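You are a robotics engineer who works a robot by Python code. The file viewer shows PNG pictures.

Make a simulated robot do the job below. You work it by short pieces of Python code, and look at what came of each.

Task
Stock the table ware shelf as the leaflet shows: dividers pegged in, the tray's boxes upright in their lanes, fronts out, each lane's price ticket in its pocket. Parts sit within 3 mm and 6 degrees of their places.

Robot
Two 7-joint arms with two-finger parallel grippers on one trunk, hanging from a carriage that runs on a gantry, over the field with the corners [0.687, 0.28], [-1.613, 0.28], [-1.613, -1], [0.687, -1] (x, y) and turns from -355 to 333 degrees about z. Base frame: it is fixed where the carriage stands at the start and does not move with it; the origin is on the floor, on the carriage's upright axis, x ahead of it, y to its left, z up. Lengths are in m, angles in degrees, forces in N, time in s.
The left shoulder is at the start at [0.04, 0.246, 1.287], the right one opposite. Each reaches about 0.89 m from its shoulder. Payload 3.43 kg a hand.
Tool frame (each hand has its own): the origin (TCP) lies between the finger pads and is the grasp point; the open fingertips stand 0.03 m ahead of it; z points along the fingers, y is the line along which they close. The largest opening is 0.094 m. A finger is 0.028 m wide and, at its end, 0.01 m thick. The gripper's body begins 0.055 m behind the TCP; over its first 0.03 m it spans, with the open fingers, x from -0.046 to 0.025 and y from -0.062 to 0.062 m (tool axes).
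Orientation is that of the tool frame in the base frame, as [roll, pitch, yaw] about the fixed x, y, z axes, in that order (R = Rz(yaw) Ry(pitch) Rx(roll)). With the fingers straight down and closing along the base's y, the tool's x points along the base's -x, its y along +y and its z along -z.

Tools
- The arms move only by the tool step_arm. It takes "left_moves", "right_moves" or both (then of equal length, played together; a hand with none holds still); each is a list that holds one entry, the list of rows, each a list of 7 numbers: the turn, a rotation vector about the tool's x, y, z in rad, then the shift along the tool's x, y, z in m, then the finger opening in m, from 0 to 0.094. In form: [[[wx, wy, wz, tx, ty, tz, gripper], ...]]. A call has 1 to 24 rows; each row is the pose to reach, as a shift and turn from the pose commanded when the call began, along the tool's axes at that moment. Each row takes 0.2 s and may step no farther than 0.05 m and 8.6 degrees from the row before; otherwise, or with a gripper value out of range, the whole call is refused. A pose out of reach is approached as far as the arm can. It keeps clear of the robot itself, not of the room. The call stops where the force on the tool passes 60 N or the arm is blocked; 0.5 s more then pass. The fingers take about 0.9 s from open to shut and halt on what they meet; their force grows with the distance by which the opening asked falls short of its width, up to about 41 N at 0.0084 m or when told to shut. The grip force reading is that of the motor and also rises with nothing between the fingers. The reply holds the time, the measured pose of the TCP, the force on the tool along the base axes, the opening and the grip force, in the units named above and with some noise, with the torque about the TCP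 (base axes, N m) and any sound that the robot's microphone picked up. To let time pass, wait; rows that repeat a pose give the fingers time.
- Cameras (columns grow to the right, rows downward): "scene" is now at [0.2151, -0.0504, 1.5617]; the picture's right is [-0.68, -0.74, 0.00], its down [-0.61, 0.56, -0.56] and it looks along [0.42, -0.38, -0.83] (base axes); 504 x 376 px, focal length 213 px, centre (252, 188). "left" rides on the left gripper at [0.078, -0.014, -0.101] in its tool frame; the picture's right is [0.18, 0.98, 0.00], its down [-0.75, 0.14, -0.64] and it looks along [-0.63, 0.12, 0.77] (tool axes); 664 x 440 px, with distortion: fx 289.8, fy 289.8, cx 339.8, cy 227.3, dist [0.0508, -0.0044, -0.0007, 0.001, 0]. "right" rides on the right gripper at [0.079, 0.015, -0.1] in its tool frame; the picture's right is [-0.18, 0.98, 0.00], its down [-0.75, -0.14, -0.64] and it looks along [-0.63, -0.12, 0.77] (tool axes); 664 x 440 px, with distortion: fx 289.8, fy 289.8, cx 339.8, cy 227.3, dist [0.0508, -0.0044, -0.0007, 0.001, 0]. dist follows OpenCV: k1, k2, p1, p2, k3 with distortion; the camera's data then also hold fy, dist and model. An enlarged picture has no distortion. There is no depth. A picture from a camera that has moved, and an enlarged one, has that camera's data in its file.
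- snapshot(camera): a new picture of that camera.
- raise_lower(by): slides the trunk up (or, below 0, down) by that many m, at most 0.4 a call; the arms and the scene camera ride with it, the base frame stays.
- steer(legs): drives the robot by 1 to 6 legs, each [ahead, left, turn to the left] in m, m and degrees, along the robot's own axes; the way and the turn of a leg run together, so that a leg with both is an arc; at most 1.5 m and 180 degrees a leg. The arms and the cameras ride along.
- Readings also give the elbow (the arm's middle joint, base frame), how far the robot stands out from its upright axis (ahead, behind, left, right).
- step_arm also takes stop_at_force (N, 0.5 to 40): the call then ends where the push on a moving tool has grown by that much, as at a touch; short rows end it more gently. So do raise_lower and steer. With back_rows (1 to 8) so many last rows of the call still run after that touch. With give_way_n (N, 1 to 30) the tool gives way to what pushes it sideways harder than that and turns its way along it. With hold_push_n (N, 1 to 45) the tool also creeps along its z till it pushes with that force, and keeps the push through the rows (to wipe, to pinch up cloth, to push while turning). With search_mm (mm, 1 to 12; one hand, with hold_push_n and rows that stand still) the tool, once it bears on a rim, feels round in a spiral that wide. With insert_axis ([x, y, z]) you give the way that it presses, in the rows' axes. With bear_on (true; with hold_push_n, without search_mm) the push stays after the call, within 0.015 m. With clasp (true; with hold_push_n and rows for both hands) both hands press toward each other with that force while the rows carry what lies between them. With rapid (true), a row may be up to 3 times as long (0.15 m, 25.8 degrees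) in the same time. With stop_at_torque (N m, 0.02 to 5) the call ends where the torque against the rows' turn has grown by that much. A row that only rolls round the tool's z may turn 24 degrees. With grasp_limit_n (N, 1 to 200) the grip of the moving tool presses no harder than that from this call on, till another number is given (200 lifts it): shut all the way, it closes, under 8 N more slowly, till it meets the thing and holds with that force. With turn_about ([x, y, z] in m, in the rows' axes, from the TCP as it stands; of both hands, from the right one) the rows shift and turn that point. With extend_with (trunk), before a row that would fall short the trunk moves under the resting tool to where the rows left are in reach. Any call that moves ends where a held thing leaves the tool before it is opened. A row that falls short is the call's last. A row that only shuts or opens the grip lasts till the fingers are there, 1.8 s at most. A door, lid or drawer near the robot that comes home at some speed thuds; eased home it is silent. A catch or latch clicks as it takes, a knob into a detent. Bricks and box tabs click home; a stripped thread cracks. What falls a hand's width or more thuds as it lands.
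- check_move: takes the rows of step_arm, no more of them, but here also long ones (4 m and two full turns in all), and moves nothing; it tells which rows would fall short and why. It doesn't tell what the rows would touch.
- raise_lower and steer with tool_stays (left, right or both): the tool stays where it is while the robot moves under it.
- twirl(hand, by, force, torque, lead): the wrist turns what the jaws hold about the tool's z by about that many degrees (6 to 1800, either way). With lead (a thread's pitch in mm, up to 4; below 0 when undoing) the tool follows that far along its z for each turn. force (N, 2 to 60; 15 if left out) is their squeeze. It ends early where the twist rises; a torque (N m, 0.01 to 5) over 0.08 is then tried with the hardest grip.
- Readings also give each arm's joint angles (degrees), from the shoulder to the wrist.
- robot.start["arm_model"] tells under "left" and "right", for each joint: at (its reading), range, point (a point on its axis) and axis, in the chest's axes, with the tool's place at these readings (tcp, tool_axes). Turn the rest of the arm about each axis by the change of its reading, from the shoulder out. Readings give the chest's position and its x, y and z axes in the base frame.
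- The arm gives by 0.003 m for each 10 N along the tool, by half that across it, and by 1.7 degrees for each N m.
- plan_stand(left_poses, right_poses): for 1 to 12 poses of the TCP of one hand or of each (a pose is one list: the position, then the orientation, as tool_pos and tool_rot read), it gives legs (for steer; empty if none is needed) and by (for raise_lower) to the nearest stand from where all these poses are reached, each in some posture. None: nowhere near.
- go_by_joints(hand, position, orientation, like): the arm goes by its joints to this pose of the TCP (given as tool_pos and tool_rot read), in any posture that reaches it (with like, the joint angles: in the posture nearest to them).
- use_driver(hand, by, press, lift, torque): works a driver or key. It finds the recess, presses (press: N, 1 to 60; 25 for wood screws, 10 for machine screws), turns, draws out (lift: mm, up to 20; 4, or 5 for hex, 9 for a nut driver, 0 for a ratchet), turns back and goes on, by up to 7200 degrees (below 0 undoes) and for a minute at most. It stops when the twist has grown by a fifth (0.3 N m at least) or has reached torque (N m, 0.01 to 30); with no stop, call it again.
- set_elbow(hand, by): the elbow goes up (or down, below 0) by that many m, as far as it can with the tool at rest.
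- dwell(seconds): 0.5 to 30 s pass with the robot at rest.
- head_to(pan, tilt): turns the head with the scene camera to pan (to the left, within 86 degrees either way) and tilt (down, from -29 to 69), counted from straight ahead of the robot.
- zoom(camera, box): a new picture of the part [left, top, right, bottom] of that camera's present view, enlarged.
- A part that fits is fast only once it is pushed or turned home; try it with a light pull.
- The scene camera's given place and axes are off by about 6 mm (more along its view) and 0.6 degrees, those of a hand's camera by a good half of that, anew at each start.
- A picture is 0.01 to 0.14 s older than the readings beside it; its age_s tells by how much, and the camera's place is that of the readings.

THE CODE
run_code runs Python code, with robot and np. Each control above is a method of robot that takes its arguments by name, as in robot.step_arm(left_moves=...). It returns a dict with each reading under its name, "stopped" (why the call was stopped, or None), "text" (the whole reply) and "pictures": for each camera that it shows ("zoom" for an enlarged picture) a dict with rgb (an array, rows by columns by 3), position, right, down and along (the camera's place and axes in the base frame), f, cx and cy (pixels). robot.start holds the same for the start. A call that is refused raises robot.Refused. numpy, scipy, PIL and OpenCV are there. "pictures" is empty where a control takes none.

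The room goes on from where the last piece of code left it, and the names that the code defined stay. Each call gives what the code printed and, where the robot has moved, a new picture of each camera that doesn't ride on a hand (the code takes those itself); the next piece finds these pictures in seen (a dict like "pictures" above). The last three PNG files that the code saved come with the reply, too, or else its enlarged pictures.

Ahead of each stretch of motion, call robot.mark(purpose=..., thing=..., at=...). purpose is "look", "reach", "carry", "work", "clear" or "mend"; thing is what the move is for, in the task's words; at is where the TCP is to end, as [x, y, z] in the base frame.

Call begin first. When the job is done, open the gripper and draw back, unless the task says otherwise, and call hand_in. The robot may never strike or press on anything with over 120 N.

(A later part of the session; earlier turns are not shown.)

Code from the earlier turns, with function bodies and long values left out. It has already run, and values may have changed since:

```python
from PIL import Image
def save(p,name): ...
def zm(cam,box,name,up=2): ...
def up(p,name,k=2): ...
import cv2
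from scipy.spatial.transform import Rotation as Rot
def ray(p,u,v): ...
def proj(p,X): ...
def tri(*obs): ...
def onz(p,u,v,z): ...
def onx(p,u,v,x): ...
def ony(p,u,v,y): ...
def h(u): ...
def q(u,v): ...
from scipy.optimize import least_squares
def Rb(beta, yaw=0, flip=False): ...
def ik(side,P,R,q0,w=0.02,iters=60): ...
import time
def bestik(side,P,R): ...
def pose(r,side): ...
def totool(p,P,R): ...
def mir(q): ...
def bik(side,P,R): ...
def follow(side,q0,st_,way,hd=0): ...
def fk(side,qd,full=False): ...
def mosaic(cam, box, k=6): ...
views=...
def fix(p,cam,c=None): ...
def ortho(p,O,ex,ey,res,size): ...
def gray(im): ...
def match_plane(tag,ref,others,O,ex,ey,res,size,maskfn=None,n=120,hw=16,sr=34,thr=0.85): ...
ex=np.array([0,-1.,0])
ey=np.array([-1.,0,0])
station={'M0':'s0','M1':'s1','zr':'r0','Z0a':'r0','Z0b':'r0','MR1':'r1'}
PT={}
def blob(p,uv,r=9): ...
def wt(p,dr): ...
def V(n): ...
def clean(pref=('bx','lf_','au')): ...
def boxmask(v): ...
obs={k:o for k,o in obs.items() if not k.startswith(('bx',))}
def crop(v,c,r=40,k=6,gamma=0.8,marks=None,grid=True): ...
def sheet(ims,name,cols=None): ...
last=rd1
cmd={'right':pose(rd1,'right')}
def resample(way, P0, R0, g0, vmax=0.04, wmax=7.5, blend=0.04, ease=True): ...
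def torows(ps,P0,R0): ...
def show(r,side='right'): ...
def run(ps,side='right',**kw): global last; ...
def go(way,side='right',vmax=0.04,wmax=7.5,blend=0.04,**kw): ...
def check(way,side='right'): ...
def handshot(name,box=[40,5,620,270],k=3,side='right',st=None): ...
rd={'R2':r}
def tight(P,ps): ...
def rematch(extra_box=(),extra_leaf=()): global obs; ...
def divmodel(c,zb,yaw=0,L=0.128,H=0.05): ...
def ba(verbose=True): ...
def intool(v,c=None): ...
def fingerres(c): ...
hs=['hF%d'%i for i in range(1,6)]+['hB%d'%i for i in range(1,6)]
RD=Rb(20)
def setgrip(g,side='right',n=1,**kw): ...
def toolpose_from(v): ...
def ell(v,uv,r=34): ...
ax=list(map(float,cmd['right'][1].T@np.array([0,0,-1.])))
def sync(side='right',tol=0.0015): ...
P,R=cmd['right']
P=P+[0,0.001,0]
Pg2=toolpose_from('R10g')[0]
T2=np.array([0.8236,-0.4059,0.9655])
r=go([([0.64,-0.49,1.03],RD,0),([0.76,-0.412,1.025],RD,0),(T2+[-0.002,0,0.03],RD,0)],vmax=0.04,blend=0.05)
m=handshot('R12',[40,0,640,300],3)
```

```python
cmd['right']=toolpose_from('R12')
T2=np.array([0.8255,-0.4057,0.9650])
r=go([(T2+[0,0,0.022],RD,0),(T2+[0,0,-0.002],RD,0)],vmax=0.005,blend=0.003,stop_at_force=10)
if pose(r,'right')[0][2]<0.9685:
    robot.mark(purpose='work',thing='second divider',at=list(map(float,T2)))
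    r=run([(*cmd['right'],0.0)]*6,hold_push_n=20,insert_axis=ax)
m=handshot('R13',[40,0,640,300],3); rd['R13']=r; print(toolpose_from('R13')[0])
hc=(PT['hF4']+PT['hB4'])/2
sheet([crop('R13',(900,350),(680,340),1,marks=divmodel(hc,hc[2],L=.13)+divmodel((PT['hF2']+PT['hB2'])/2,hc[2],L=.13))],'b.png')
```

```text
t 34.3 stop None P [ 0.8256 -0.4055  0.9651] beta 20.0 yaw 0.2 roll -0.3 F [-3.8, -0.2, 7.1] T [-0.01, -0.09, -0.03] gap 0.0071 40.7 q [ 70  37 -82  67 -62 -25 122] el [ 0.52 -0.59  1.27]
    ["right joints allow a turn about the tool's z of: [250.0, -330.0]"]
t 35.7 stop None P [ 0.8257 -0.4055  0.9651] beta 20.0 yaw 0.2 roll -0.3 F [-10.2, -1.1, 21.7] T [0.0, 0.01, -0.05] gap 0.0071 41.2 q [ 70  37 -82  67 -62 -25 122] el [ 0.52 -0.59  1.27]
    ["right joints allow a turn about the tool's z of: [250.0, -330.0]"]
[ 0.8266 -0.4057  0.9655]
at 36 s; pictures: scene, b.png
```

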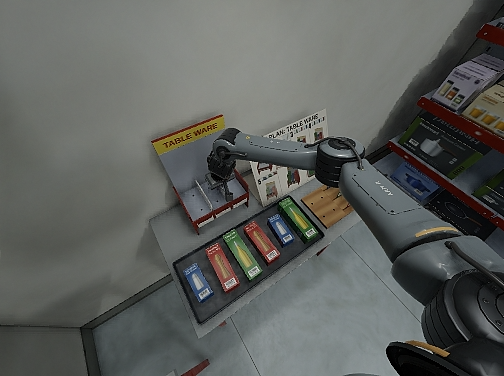

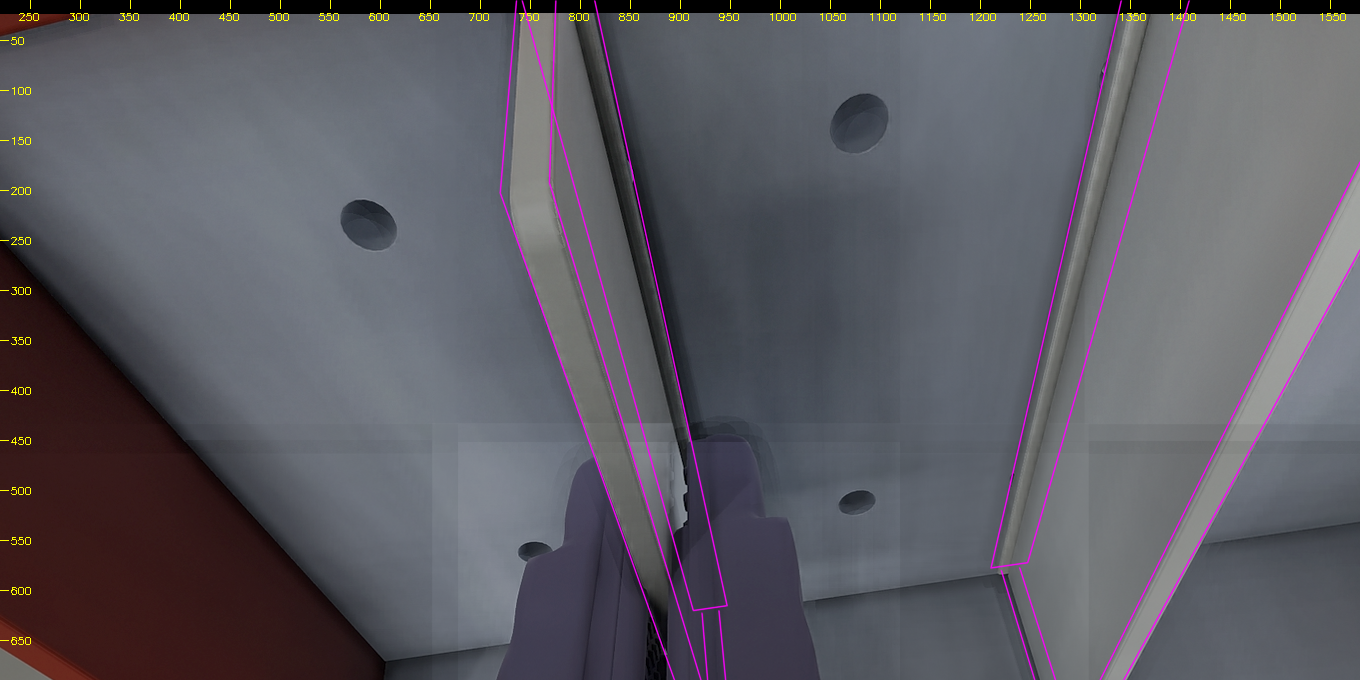

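```python
LP=np.array([PT[k] for k in obs if k.startswith('lf_') and k in PT]); c=LP.mean(0); n=np.linalg.svd(LP-c)[2][2]
d=(LP-c)@n; LP=LP[abs(d)<0.001]; c=LP.mean(0); n=np.linalg.svd(LP-c)[2][2]; print(n,len(LP),((LP-c)@n).std())
e1=np.cross(n,[0,0,1.]); e1/=np.linalg.norm(e1); e1*=-np.sign(e1[1]); e2=np.cross(n,e1); e2*=-np.sign(e2[2]); print(e1,e2)
o,dd=ray(V('M1'),598,262); LO=o+dd*((c-o)@n)/(dd@n)
PO=LO+e1*0.262+e2*0.185
a=ortho(V('R11z'),PO,e1,e2,0.0001,(1550,1050)); b=ortho(V('M1'),PO,e1,e2,0.0001,(1550,1050)); cc=ortho(V('MR1'),PO,e1,e2,0.0001,(1550,1050))
Image.fromarray(np.clip(a*1.6,0,255).astype(np.uint8)).save('a.png'); Image.fromarray(np.clip(b*1.6,0,255).astype(np.uint8)).save('b.png')
planA,planB,planC=a,b,cc
```

```text
[-0.8662  0.0044  0.4997] 138 0.00017166441382553377
[-0.0051 -1.      0.    ] [-0.4997  0.0026 -0.8662]
at 36 s; pictures: a.png, b.png
```

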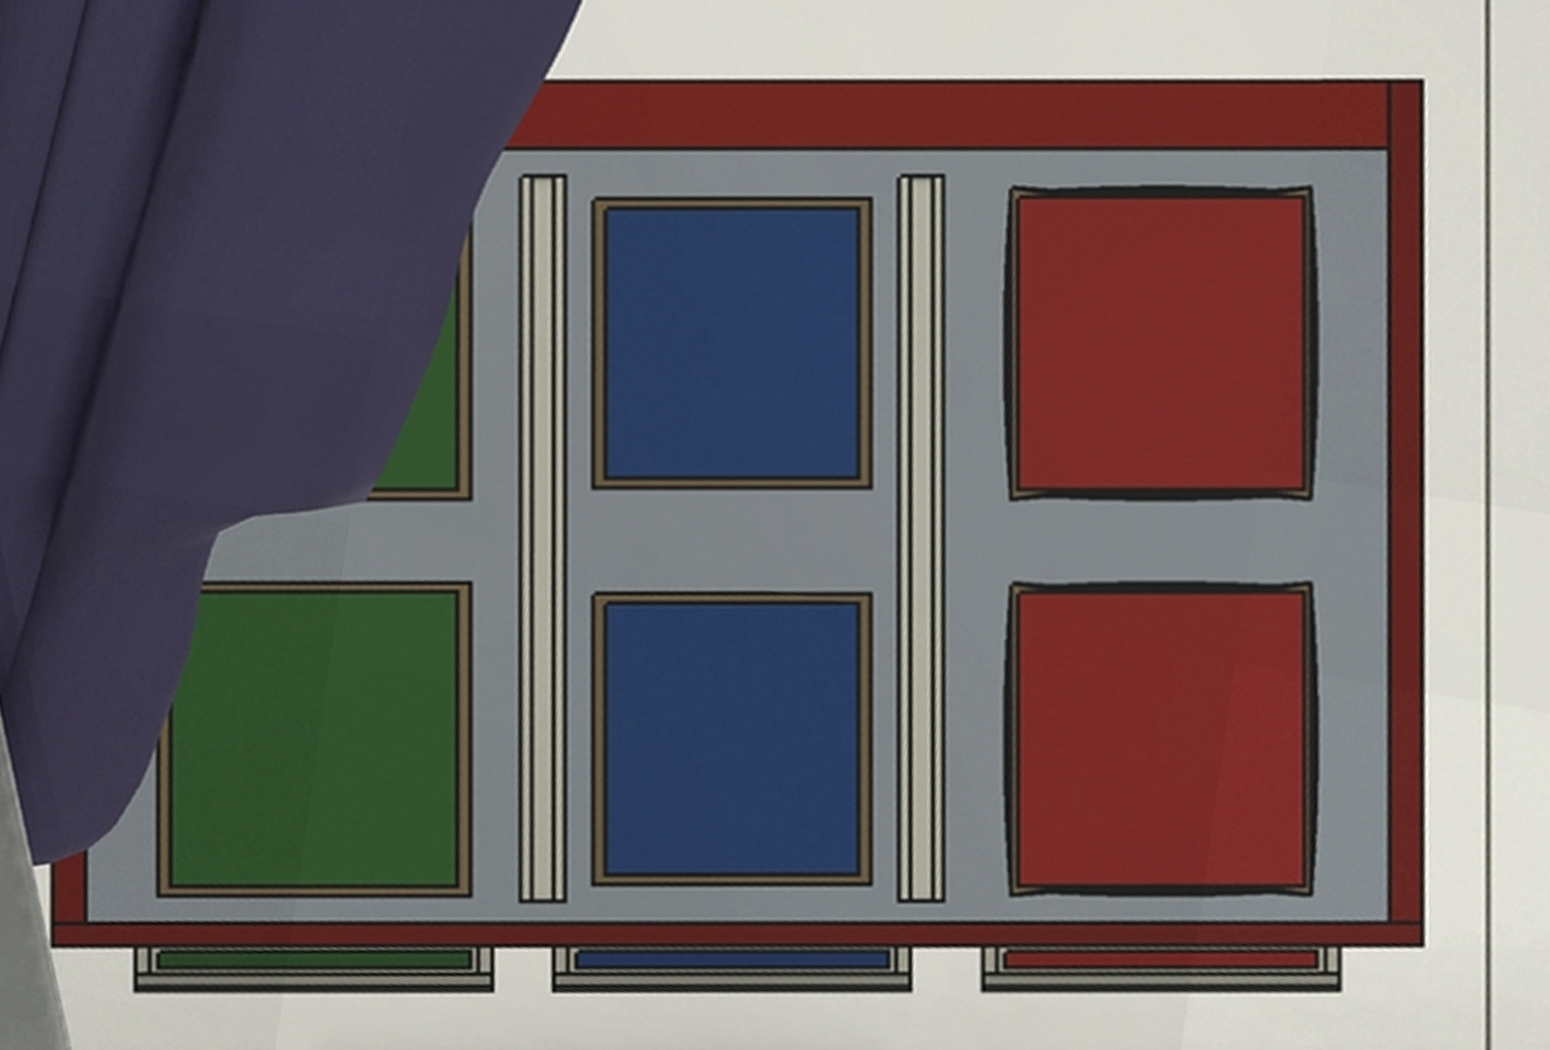

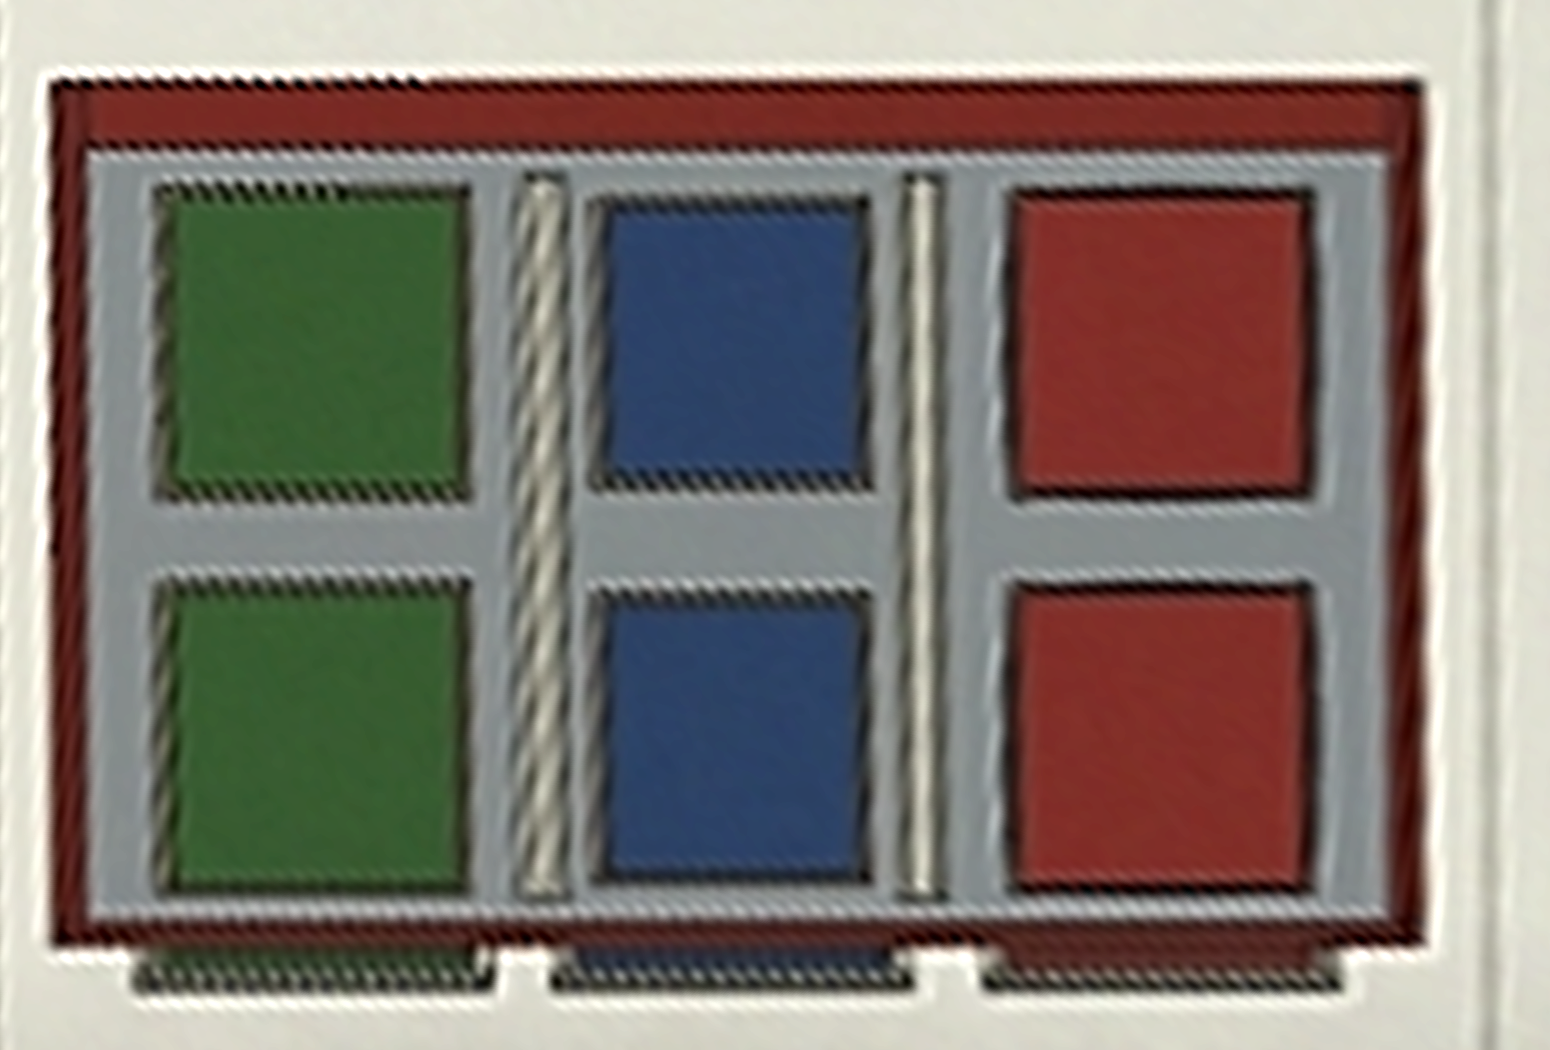

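```python
XC,YC,ZD=0.8242,-0.3717,0.9201
B=np.array([PT[k] for k in obs if k.startswith('bx') and k in PT])
for y0 in (-.175,-.265,-.35,-.437,-.53,-.617):
    m=abs(B[:,1]-y0)<0.035; print(y0,m.sum(),np.median(B[m,2]).round(4),B[m,2].std().round(4))
def gridimg(im,O,res,step=0.02):
    a=np.clip(im*1.4,0,255).astype(np.uint8).copy(); return a
O2=np.array([0.70,-0.12,0.8595])
a=ortho(V('MR1'),O2,ex,ey,0.0003,(1900,780)); b=ortho(V('M1'),O2,ex,ey,0.0003,(1900,780))
Image.fromarray(gridimg(a,O2,0)).save('a.png'); Image.fromarray(gridimg(b,O2,0)).save('b.png')
```

```text
-0.175 19 0.8554 0.0003
-0.265 21 0.8593 0.0003
-0.35 21 0.8595 0.0003
-0.437 20 0.8594 0.0002
-0.53 16 0.8555 0.0002
-0.617 17 0.8594 0.0002
at 36 s; pictures: a.png, b.png
```

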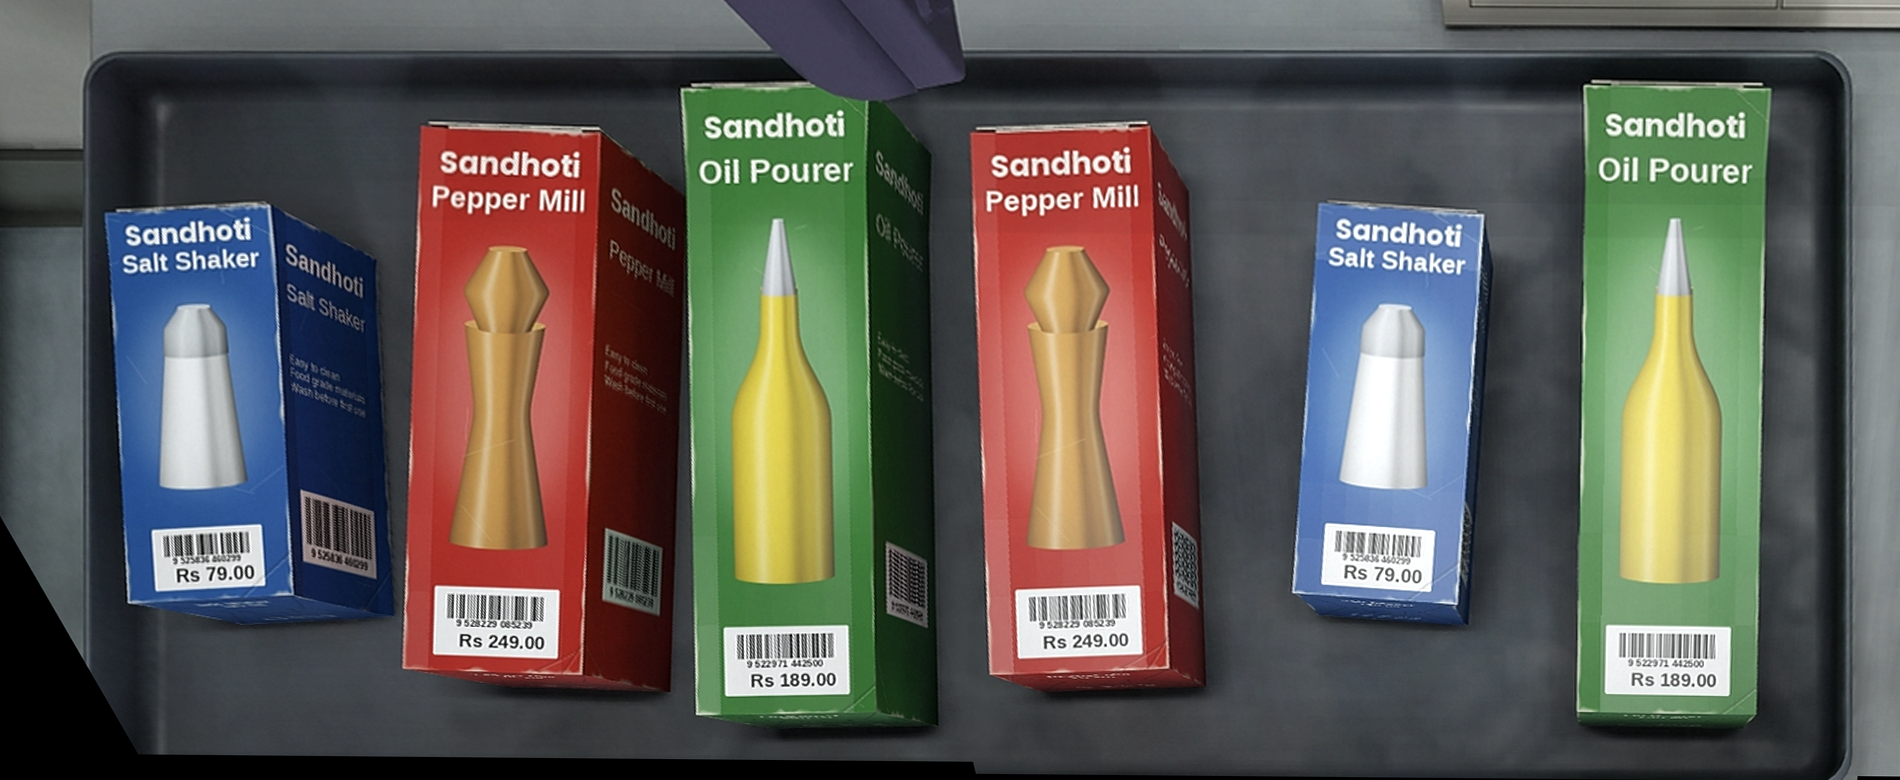

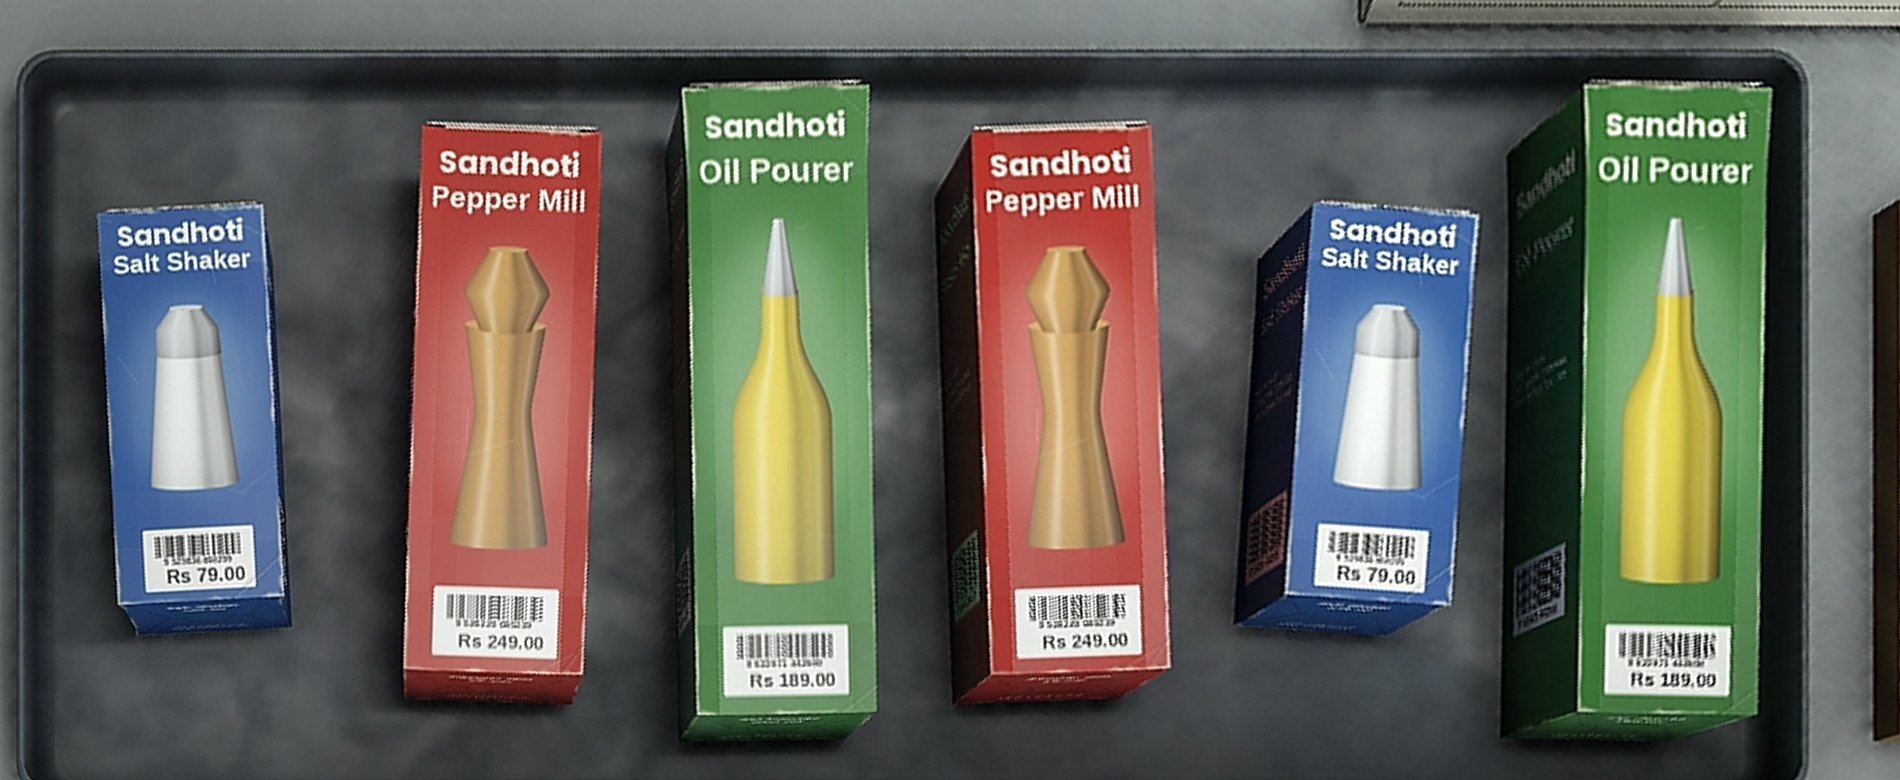

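```python
cor={'g1':[(1584,86),(1772,88),(1757,714),(1577,711)],'g2':[(681,88),(869,85),(877,712),(696,715)],
'r1':[(971,129),(1151,126),(1171,668),(991,674)],'r2':[(421,126),(600,131),(583,674),(403,668)],
'b1':[(1318,204),(1485,214),(1456,605),(1292,593)],'b2':[(105,213),(271,204),(293,595),(128,603)]}
KIND={'g':dict(w=.056,d=.056,zt=.8595,h=.115,dz=.018,y=YC+.0751),'r':dict(w=.054,d=.056,zt=.8594,h=.105,dz=.018,y=YC-.0771),'b':dict(w=.050,d=.052,zt=.8555,h=.088,dz=.0145,y=YC)}
BX={}
cpos=V('MR1')['position']
for k,c in cor.items():
    K=KIND[k[0]]; C=np.array([O2+0.0003*(u*ex+v*ey) for u,v in c]); C=cpos+(C-cpos)*((K['zt']-cpos[2])/(C[:,2:]-cpos[2]))
    top=C[:2].mean(0); bot=C[2:].mean(0); u=(top-bot); L=np.linalg.norm(u); u/=L; psi=np.degrees(np.arctan2(u[1],u[0]))
    BX[k]=dict(K,bot=bot,u=u,L=L,psi=psi,G=bot+u*K['h']-[0,0,K['dz']],RG=Rb(-15,psi))
    print(k,bot,round(L,4),round(psi,1),BX[k]['G'])
ROW={'back':XC+.0351,'front':XC-.0359}; RP=Rb(75)
def place_of(k,row):
    b=BX[k]; return np.array([ROW[row]-b['d']/2+b['dz'],b['y'],ZD+b['h']])
def carry_way(k,row,g):
    b=BX[k]; T=place_of(k,row); G=b['G']
    mid=np.array([0.665,G[1]+0.75*(T[1]-G[1]),T[2]+0.02])
    return [(G+[0,0,0.06],b['RG'],g),((G+[0,0,0.06]+mid)/2+[-0.015,0,0.03],Rb(25,b['psi']/2),g),(mid,Rb(68),g),([0.715,T[1],T[2]+0.026],RP,g),(T+[-0.004,0,0.024],RP,g)]
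k='g2';b=BX[k]
check([([0.81,-0.4,1.03],RD,.03),([0.68,-0.36,1.0],Rb(0),.07),(b['G']+[0.01,0,0.07],b['RG'],.07),(b['G'],b['RG'],.07)]+carry_way(k,'back',0)+[(place_of(k,'back'),RP,0),(place_of(k,'back')-[.07,0,-.02],RP,0),(BX['r1']['G']+[0,0,.08],BX['r1']['RG'],0),(BX['r1']['G'],BX['r1']['RG'],0)]+carry_way('r1','back',0));
```

```text
g1 [ 0.4862 -0.6201  0.8595] 0.1877 -1.0 [ 0.6012 -0.6221  0.8415]
g2 [ 0.4859 -0.3559  0.8595] 0.1881 1.1 [ 0.6009 -0.3538  0.8415]
r1 [ 0.4987 -0.4443  0.8594] 0.1632 2.1 [ 0.6036 -0.4404  0.8414]
r2 [ 0.4987 -0.2678  0.8594] 0.1629 -1.8 [ 0.6037 -0.2712  0.8414]
b1 [ 0.5209 -0.5317  0.8555] 0.1181 -4.0 [ 0.6086 -0.5379  0.841 ]
b2 [ 0.5209 -0.1803  0.8555] 0.1181 3.3 [ 0.6087 -0.1753  0.841 ]
every row is in reach
at 36 s; pictures: scene
```

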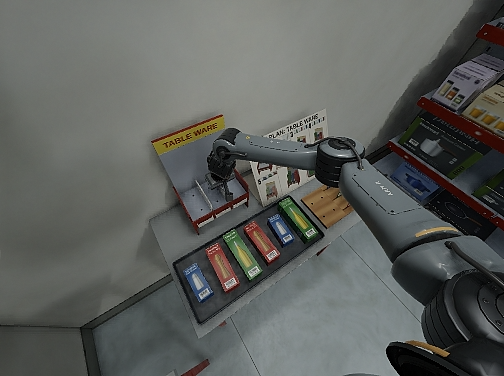

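```python
def gridpts(lo,hi,s=0.007):
    ax_=[np.linspace(a,b,max(2,int((b-a)/s)+1)) for a,b in zip(lo,hi)]
    G=np.stack(np.meshgrid(*ax_,indexing='ij'),-1); m=np.zeros(G.shape[:3],bool); m[[0,-1]]=m[:,[0,-1]]=m[:,:,[0,-1]]=True
    return G[m]
def cyl(r,z0,z1): return np.array([(r*np.cos(a),r*np.sin(a),z) for a in np.linspace(0,6.28,24) for z in np.arange(z0,z1+1e-4,0.01)])
BODY=np.vstack([gridpts((-.025,-.058,-.11),(.025,.058,-.055)),gridpts((-.046,-.03,-.12),(-.025,.03,-.07)),gridpts((.062,-.007,-.14),(.1,.037,-.1)),cyl(.04,-.15,-.11),cyl(.06,-.26,-.15)])
def handpts(g):
    f=np.vstack([gridpts((-.014,g/2,0),(.014,g/2+.010,.03)),gridpts((-.014,g/2,-.04),(.014,g/2+.015,0)),gridpts((-.016,g/2,-.055),(.016,g/2+.017,-.04))])
    return np.vstack([BODY,f,f*[1,-1,1]])
def obb(lo,hi): lo,hi=np.array(lo),np.array(hi); return ((lo+hi)/2,np.eye(3),(hi-lo)/2)
ENV={'table':obb((.43,-1.0,.75),(.95,-.09,.8035)),'deck':obb((.751,-.495,.865),(.9,-.249,ZD)),'lip':obb((.751,-.495,.865),(.755,-.249,.929)),'pockets':obb((.742,-.48,.865),(.751,-.264,.897)),
'wallL':obb((.755,-.2551,.8),(.907,-.249,.976)),'wallR':obb((.755,-.495,.8),(.907,-.4890,.976)),'back':obb((.8945,-.489,.9),(.907,-.255,1.27)),
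'div1':obb((.759,-.3397,.92),(.889,-.3357,.970)),'div2':obb((.759,-.4077,.92),(.889,-.4037,.970)),
'rimR':obb((.46,-.68,.8),(.72,-.672,.83)),'rimL':obb((.46,-.125,.8),(.72,-.115,.83)),'rimB':obb((.69,-.68,.8),(.70,-.115,.83)),
'leaf':(LO+e1*.21+e2*.15,np.stack([e1,e2,np.cross(e1,e2)],1),np.array([.212,.151,.002]))}
for k,b in BX.items():
    ENV[k]=(b['bot']+b['u']*b['L']/2-[0,0,b['d']/2],Rot.from_euler('z',b['psi'],degrees=True).as_matrix(),np.array([b['L']/2,b['w']/2,b['d']/2]))
def loadpts(k):
    b=BX[k]; c,Rr,hh=ENV[k]; return (gridpts(-hh,hh)@Rr.T+c-b['G'])@b['RG']
LOAD={k:loadpts(k) for k in BX}
def clear(ps,load=None,skip=(),g=None,lim=0.02):
    out={}
    for i,(P,R,gg) in enumerate(ps):
        for nm,pts in(('hand',handpts(gg if g is None else g)),('load',load)):
            if pts is None: continue
            W=pts@R.T+P
            for e,(c,Rr,hh) in ENV.items():
                if e in skip: continue
                q=np.abs((W-c)@Rr)-hh; d=(np.linalg.norm(np.maximum(q,0),axis=1)+np.minimum(q.max(1),0)).min()
                if d<lim and d<out.get((nm,e),(9,))[0]: out[(nm,e)]=(round(float(d),4),i)
    print('   clear',len(ps),out); return out
k='g2';b=BX[k]; P,R=cmd['right']
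ps=[(P,R,0.03)]*2+resample([(P+[-0.005,0,0.05],RD,0.03),([0.76,-0.385,1.025],Rb(12),0.04),([0.66,-0.36,0.985],Rb(-5),0.072),(b['G']+[0.016,0,0.075],b['RG'],0.072)],P,R,0.03,vmax=0.035,blend=0.04)
clear(ps)
clear(resample(carry_way(k,'back',0),b['G'],b['RG'],0),LOAD[k],skip=(k,),g=.059)
robot.mark(purpose='clear',thing='second divider',at=[0.80,-0.40,1.02])
n=5
```

```text
clear 12 {('hand', 'deck'): (0.0119, 1), ('hand', 'div2'): (0.0127, 0)}
   clear 19 {('hand', 'r1'): (0.0149, 0), ('hand', 'r2'): (0.0105, 0), ('load', 'table'): (0.0182, 0), ('load', 'rimB'): (0.0154, 0), ('load', 'lip'): (0.0159, 14), ('load', 'wallL'): (0.0135, 15), ('load', 'div1'): (0.0111, 18), ('hand', 'back'): (0.0166, 18), ('load', 'back'): (0.0112, 18)}
at 36 s; pictures: none, as the robot has not moved
```

```python
o=clear(ps)
assert all(v[0]>0.005 for kk,v in o.items())
r=run(ps[:5])
robot.mark(purpose='reach',thing='green box for the back row',at=list(map(float,b['G'])))
cmd['right']=ps[4][:2]
r=run(ps[5:])
m=handshot('G1',[40,0,640,300],3); save(m,'r.png'); print(toolpose_from('G1')[0],ps[-1][0])
```

```text
clear 12 {('hand', 'deck'): (0.0119, 1), ('hand', 'div2'): (0.0127, 0)}
t 39.0 stop None P [ 0.7896 -0.3965  1.0117] beta 15.9 yaw -0.2 roll -0.0 F [-0.4, -0.3, -0.8] T [0.01, -0.01, -0.01] gap 0.0354 0.0 q [ 72  39 -78  76 -75 -24 132] el [ 0.52 -0.6   1.29]
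    ["right joints allow a turn about the tool's z of: [40.0, -330.0]"]
t 41.1 stop None P [ 0.6176 -0.3517  0.9087] beta -15.3 yaw 1.0 roll 0.0 F [0.4, 0.5, -0.9] T [0.04, -0.03, 0.01] gap 0.0724 0.1 q [  78   31 -108   81  -72    6  149] el [ 0.54 -0.56  1.29]
    ["right joints allow a turn about the tool's z of: [20.0, -340.0]"]
[ 0.6172 -0.352   0.9075] [ 0.6169 -0.3538  0.9165]
at 41 s; pictures: scene, r.png
```

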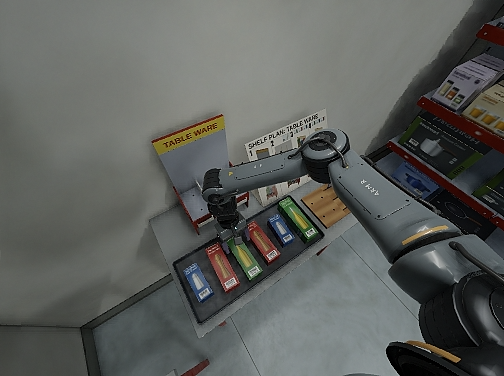

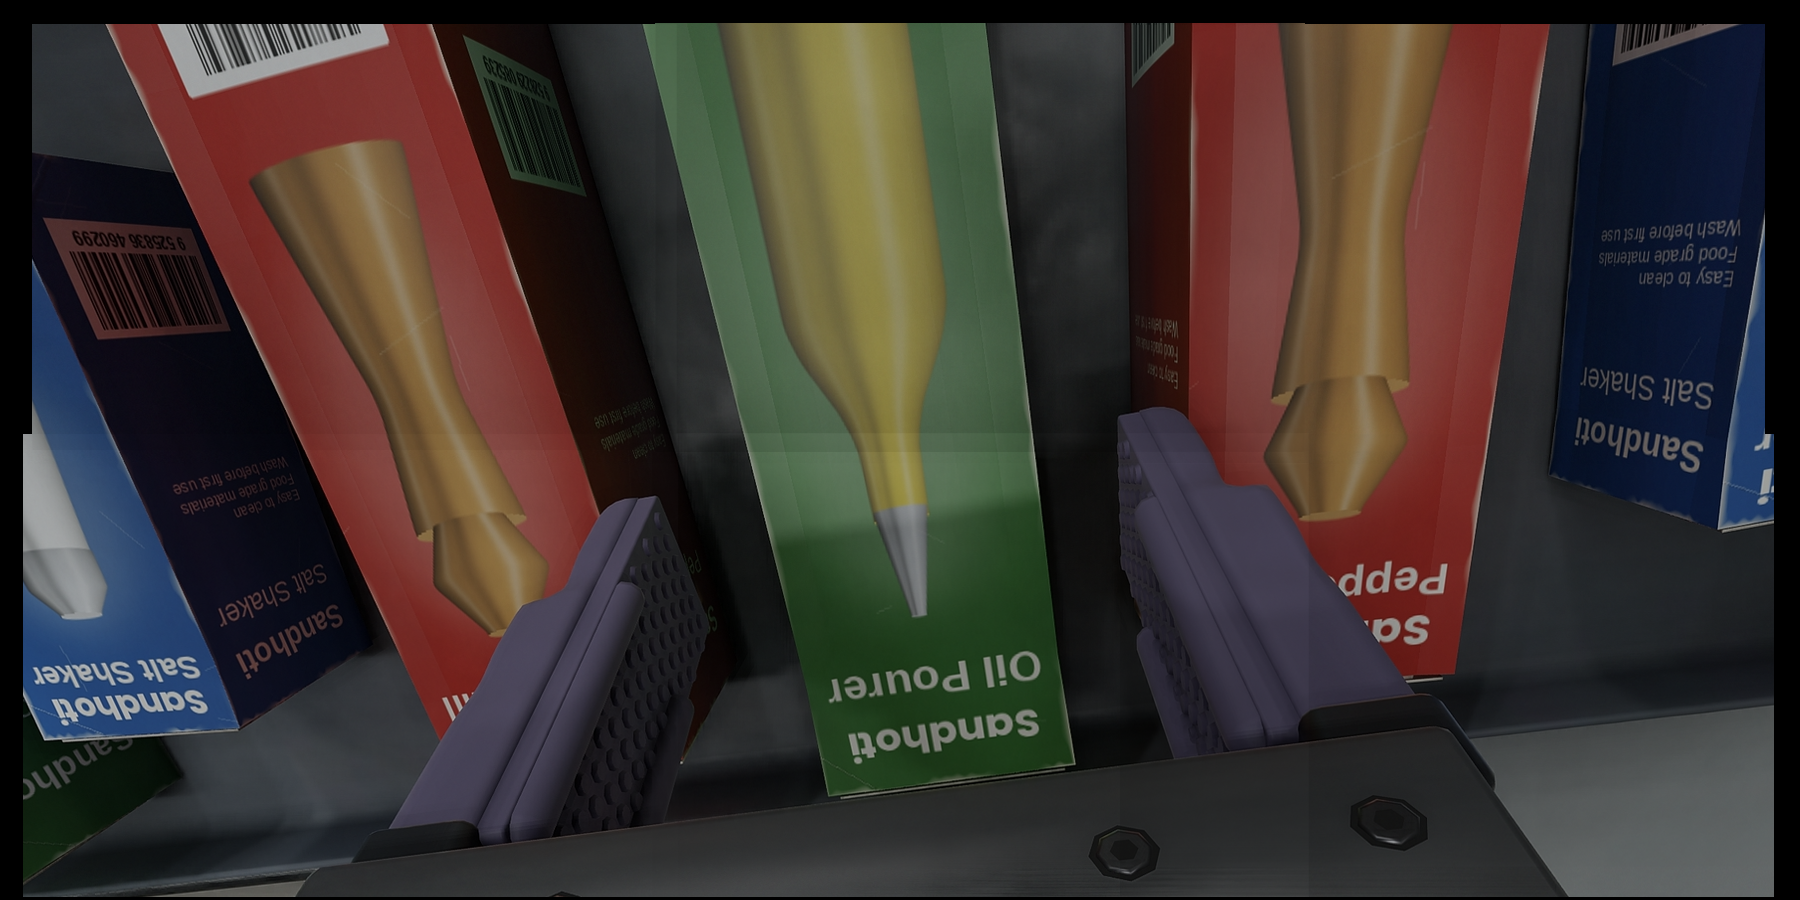

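```python
def est(v,r=None):
    P1,R1=pose(r or last,'right'); P2,R2=toolpose_from(v)
    return (P1+P2)/2,Rot.from_matrix([R1,R2]).mean().as_matrix()
def faceoutline(k,T=None):
    b=BX[k]; l=np.cross([0,0,1.],b['u'])*b['w']/2
    C=np.array([b['bot']+l,b['bot']+l+b['u']*b['L'],b['bot']-l+b['u']*b['L'],b['bot']-l,b['bot']+l])
    return C if T is None else T(C)
def locate(v,ks,hw=22,sr=14,res=0.00025):
    # where the tray's box faces appear in view v against the reference view: mean shift (m) per box
    out={}
    for k in ks:
        b=BX[k]; l=np.cross([0,0,1.],b['u']); Oo=b['bot']+b['u']*(b['L']+.012)+l*(b['w']/2+.012)
        size=(int((b['w']+.024)/res),int((b['L']+.024)/res))
        mk_=np.zeros(size[::-1],np.uint8); mk_[60:-60,60:-60]=255
        ob=match_plane('t','MR1',[v],Oo,-l,-b['u'],res,size,mk_,n=40,hw=hw,sr=sr,thr=0.8)
        d=np.array([onz(V(v),*o[v],b['zt'])-onz(V('MR1'),*o['MR1'],b['zt']) for o in ob.values()])
        if len(d): out[k]=(np.median(d,0)[:2]*1000).round(1),len(d)
    print('   seen minus model (mm)',out); return out
locate('G1',['g2','r1','r2','b1'])
cmd['right']=est('G1')
r=go([(b['G']+[0.008,0,0.035],b['RG'],0.072),(b['G'],b['RG'],0.070)],vmax=0.025,blend=0.02)
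r=setgrip(0.0,grasp_limit_n=20)
m=handshot('G2',[40,0,640,300],3); print(est('G2')[0],b['G']); locate('G2',['g2','r1','r2'])
sheet([crop('G2',(900,450),(880,440),1,marks=[faceoutline(x) for x in('g2','r1','r2')])],'b.png')
```

```text
seen minus model (mm) {'g2': (array([-0.7,  1.2]), 21), 'r1': (array([0.1, 2.3]), 1), 'r2': (array([-0.5,  0.7]), 5), 'b1': (array([-0.9,  2.9]), 22)}
t 42.6 stop None P [ 0.6014 -0.3551  0.8412] beta -14.9 yaw 0.9 roll 0.0 F [0.8, -0.8, -0.5] T [0.01, -0.01, -0.04] gap 0.0705 0.0 q [  71   29 -111   76  -65    4  147] el [ 0.53 -0.55  1.26]
    ["right joints allow a turn about the tool's z of: [30.0, -330.0]"]
t 43.9 stop None P [ 0.6015 -0.355   0.8413] beta -15.0 yaw 0.9 roll 0.0 F [0.4, 0.3, -0.2] T [-0.02, 0.01, 0.0] gap 0.0594 20.4 q [  71   29 -111   76  -65    4  147] el [ 0.53 -0.55  1.26]
    ["right joints allow a turn about the tool's z of: [30.0, -330.0]"]
[ 0.6012 -0.3561  0.8419] [ 0.6009 -0.3538  0.8415]
   seen minus model (mm) {'r2': (array([-0.4, -1.5]), 4)}
at 44 s; pictures: scene, b.png
```

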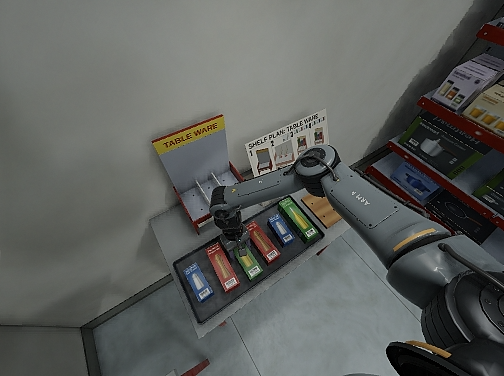

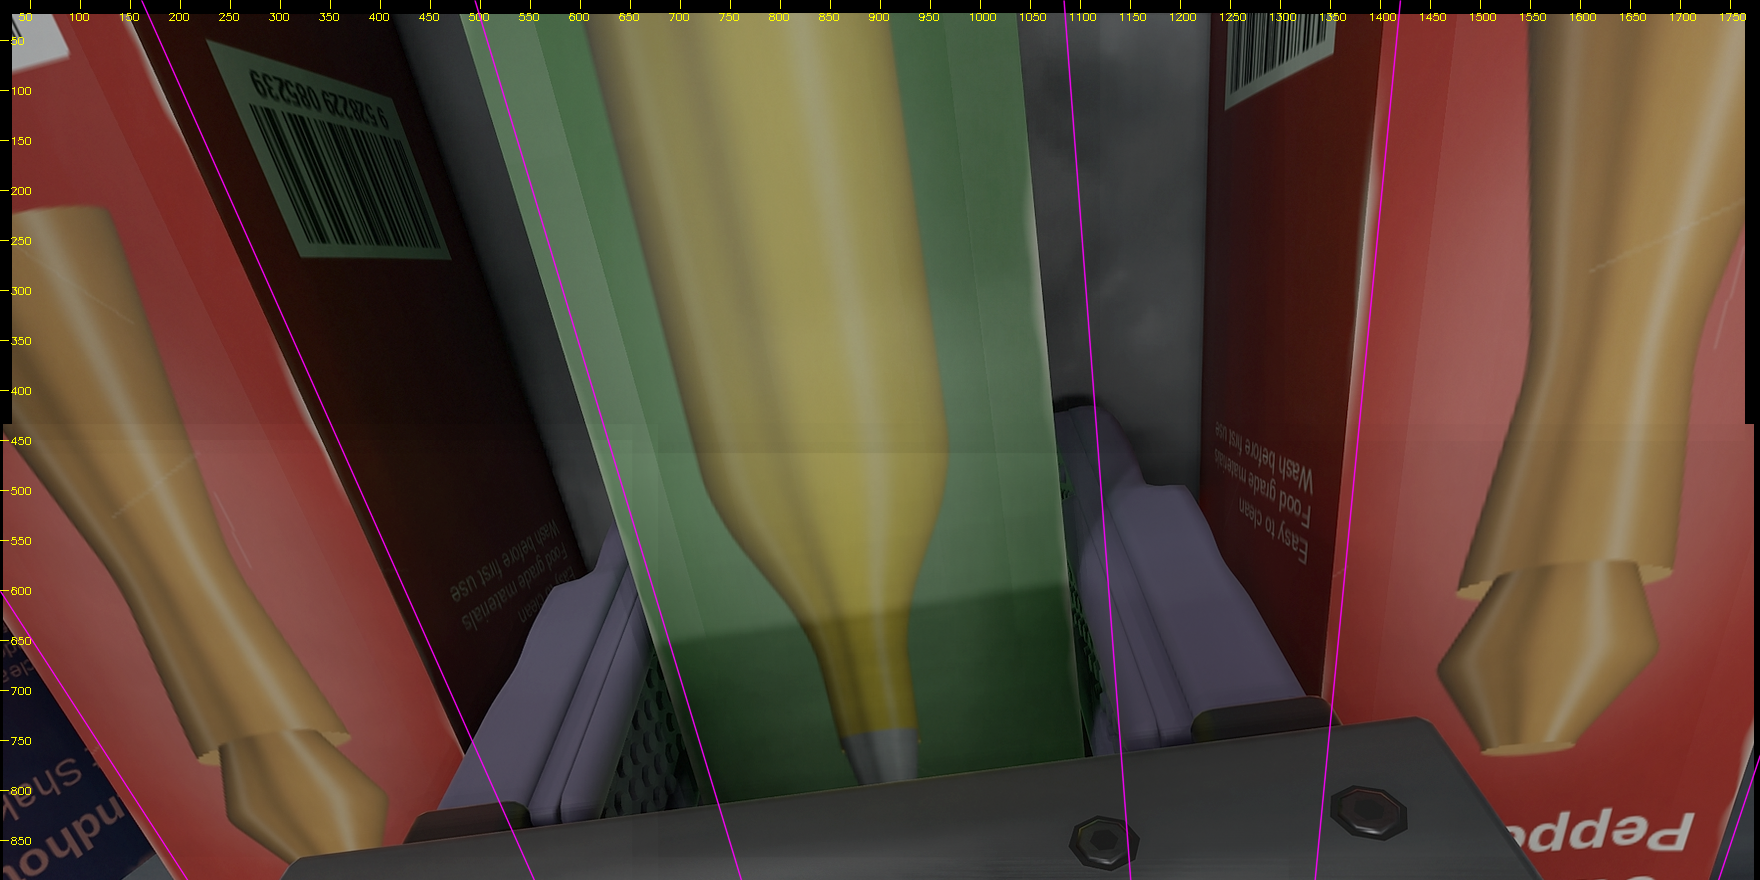

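```python
def chrom(im):
    a=im.astype(np.float32)+6; s=a.sum(2,keepdims=True); return np.concatenate([a/s,0.08*np.log(s)],2)
def facegrid(k,res=0.0005):
    b=BX[k]; s=np.arange(-b['w']/2+.003,b['w']/2-.003,res); t=np.arange(0.003,b['L']-.003,res)
    S,T=np.meshgrid(s,t); return np.stack([T,S,0*S],-1)     # along, left, normal
def faceframe(k):
    b=BX[k]; return b['bot'],Rot.from_euler('z',b['psi'],degrees=True).as_matrix()
def sample(p,X,img=None):
    uv=proj(p,X.reshape(-1,3)).reshape(*X.shape[:2],2).astype(np.float32)-.5
    return cv2.remap(p['rgb'] if img is None else img,uv[...,0],uv[...,1],cv2.INTER_LINEAR),uv
REF={k:chrom(sample(V('MR1'),facegrid(k)@faceframe(k)[1].T+faceframe(k)[0])[0]) for k in BX}
def alignface(k,p,o,Rf,vis=None,sigs=(3,1.5,1.0)):
    # p: picture (any frame); (o,Rf): first guess of the face frame in that frame
    Gd=facegrid(k); img=cv2.GaussianBlur(chrom(p['rgb']),(0,0),1.2); cen=np.array([BX[k]['h'],0,0])
    def tf(x):
        R2=Rf@Rot.from_rotvec(x[3:]*20).as_matrix(); return o+Rf@(cen+x[:3])-R2@cen,R2
    x=np.zeros(6)
    for sg in sigs:
        o2,R2=tf(x); _,uv=sample(p,Gd@R2.T+o2)
        M=(vis(uv) if vis else np.ones(uv.shape[:2],bool)).astype(np.float32)
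        def hp(a):
            f=lambda s:cv2.GaussianBlur(a*M[...,None],(0,0),s)/(cv2.GaussianBlur(M,(0,0),s)[...,None]+1e-6)
            return (f(sg)-f(sg*4))[M>0]
        A=hp(REF[k])
        def res(x):
            o2,R2=tf(x); Bq=hp(sample(p,Gd@R2.T+o2,img)[0]); g=(A*Bq).sum(0)/(Bq*Bq).sum(0)
            return (A-Bq*g)[::2].ravel()
        def jac(x): return np.stack([(res(x+e*1e-4)-res(x-e*1e-4))/2e-4 for e in np.eye(6)],1)
        s=least_squares(res,x,jac,loss='soft_l1',f_scale=0.01,x_scale=1e-3,max_nfev=15); x=s.x
    return (*tf(x),1-np.var(res(x))/np.var(A))
def handvis(uv): return (uv[...,1]>32)&(uv[...,1]<868-(uv[...,0]-310)*0.124-14)&(uv[...,0]>40)&(uv[...,0]<1755)
def inhand(k,v,guess=None):
    b=BX[k]; o,Rf=faceframe(k)
    if guess is None: guess=(b['RG'].T@(o-b['G']),b['RG'].T@Rf)
    o2,R2,sc=alignface(k,intool(v),*guess,vis=handvis)
    tcp=R2.T@(-o2); dr=Rot.from_matrix((b['RG'].T@Rf).T@R2).as_rotvec(degrees=True)
    print('   TCP in face frame (along,left,out) mm',(tcp*1000).round(1),'turn',dr.round(2),'fit',round(sc,2)); return o2,R2
t0=time.time(); H={}; H['g2']=inhand('g2','G2'); print(time.time()-t0)
Pq,Rq=toolpose_from('G1'); o,Rf=faceframe('g2'); o2,R2,sc=alignface('g2',V('G1'),o,Rf,handvis); print((o2+R2@[.115,0,0]-o-Rf@[.115,0,0])*1000,Rot.from_matrix(Rf.T@R2).as_rotvec(degrees=True),sc)
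```

```text
TCP in face frame (along,left,out) mm [114.5   0.6 -16.2] turn [-0.41 -1.09  0.  ] fit 0.84
4.2949676513671875
[-0.2417  1.1509 -1.3993] [ 0.453  -0.4858  0.0179] 0.87998396
at 44 s; pictures: none, as the robot has not moved
```

```python
T=place_of('g2','back'); print(T)
robot.mark(purpose='carry',thing='green box for the back row',at=list(map(float,T)))
cmd['right']=(est('G2')[0],cmd['right'][1])
r=go(carry_way('g2','back',0.0),vmax=0.035,wmax=7.5,blend=0.035)
m=handshot('G3',[40,0,640,300],3); save(m,'r.png'); print(est('G3')[0],toolpose_from('G3')[0])
inhand('g2','G3')
S=mosaic('scene',[150,120,270,240]); views['S6']=(S,'scene'); station['S6']='s6'; up(S,'s.png')
```

```text
[ 0.8493 -0.2966  1.0351]
t 46.2 stop None P [ 0.6261 -0.3309  1.0157] beta 32.4 yaw 1.0 roll 0.4 F [-0.5, 0.1, -2.2] T [0.0, -0.02, -0.03] gap 0.0594 19.8 q [ 68  43 -86 119 -83 -52 172] el [ 0.5  -0.62  1.27]
    ['right hand out of reach, approached as far as the arm can: row 9 (row 9: joint 5, 7 at its end (1 is at the shoulder); short by 0.007 m and 4.0 degrees)', "right joints allow a turn about the tool's z of: [0.0, -360.0]"]
[ 0.6259 -0.3312  1.0157] [ 0.6256 -0.3315  1.0157]
   TCP in face frame (along,left,out) mm [114.4   0.6 -15.3] turn [ 0.04 -0.41 -0.09] fit 0.88
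at 46 s; pictures: scene, r.png, s.png
```

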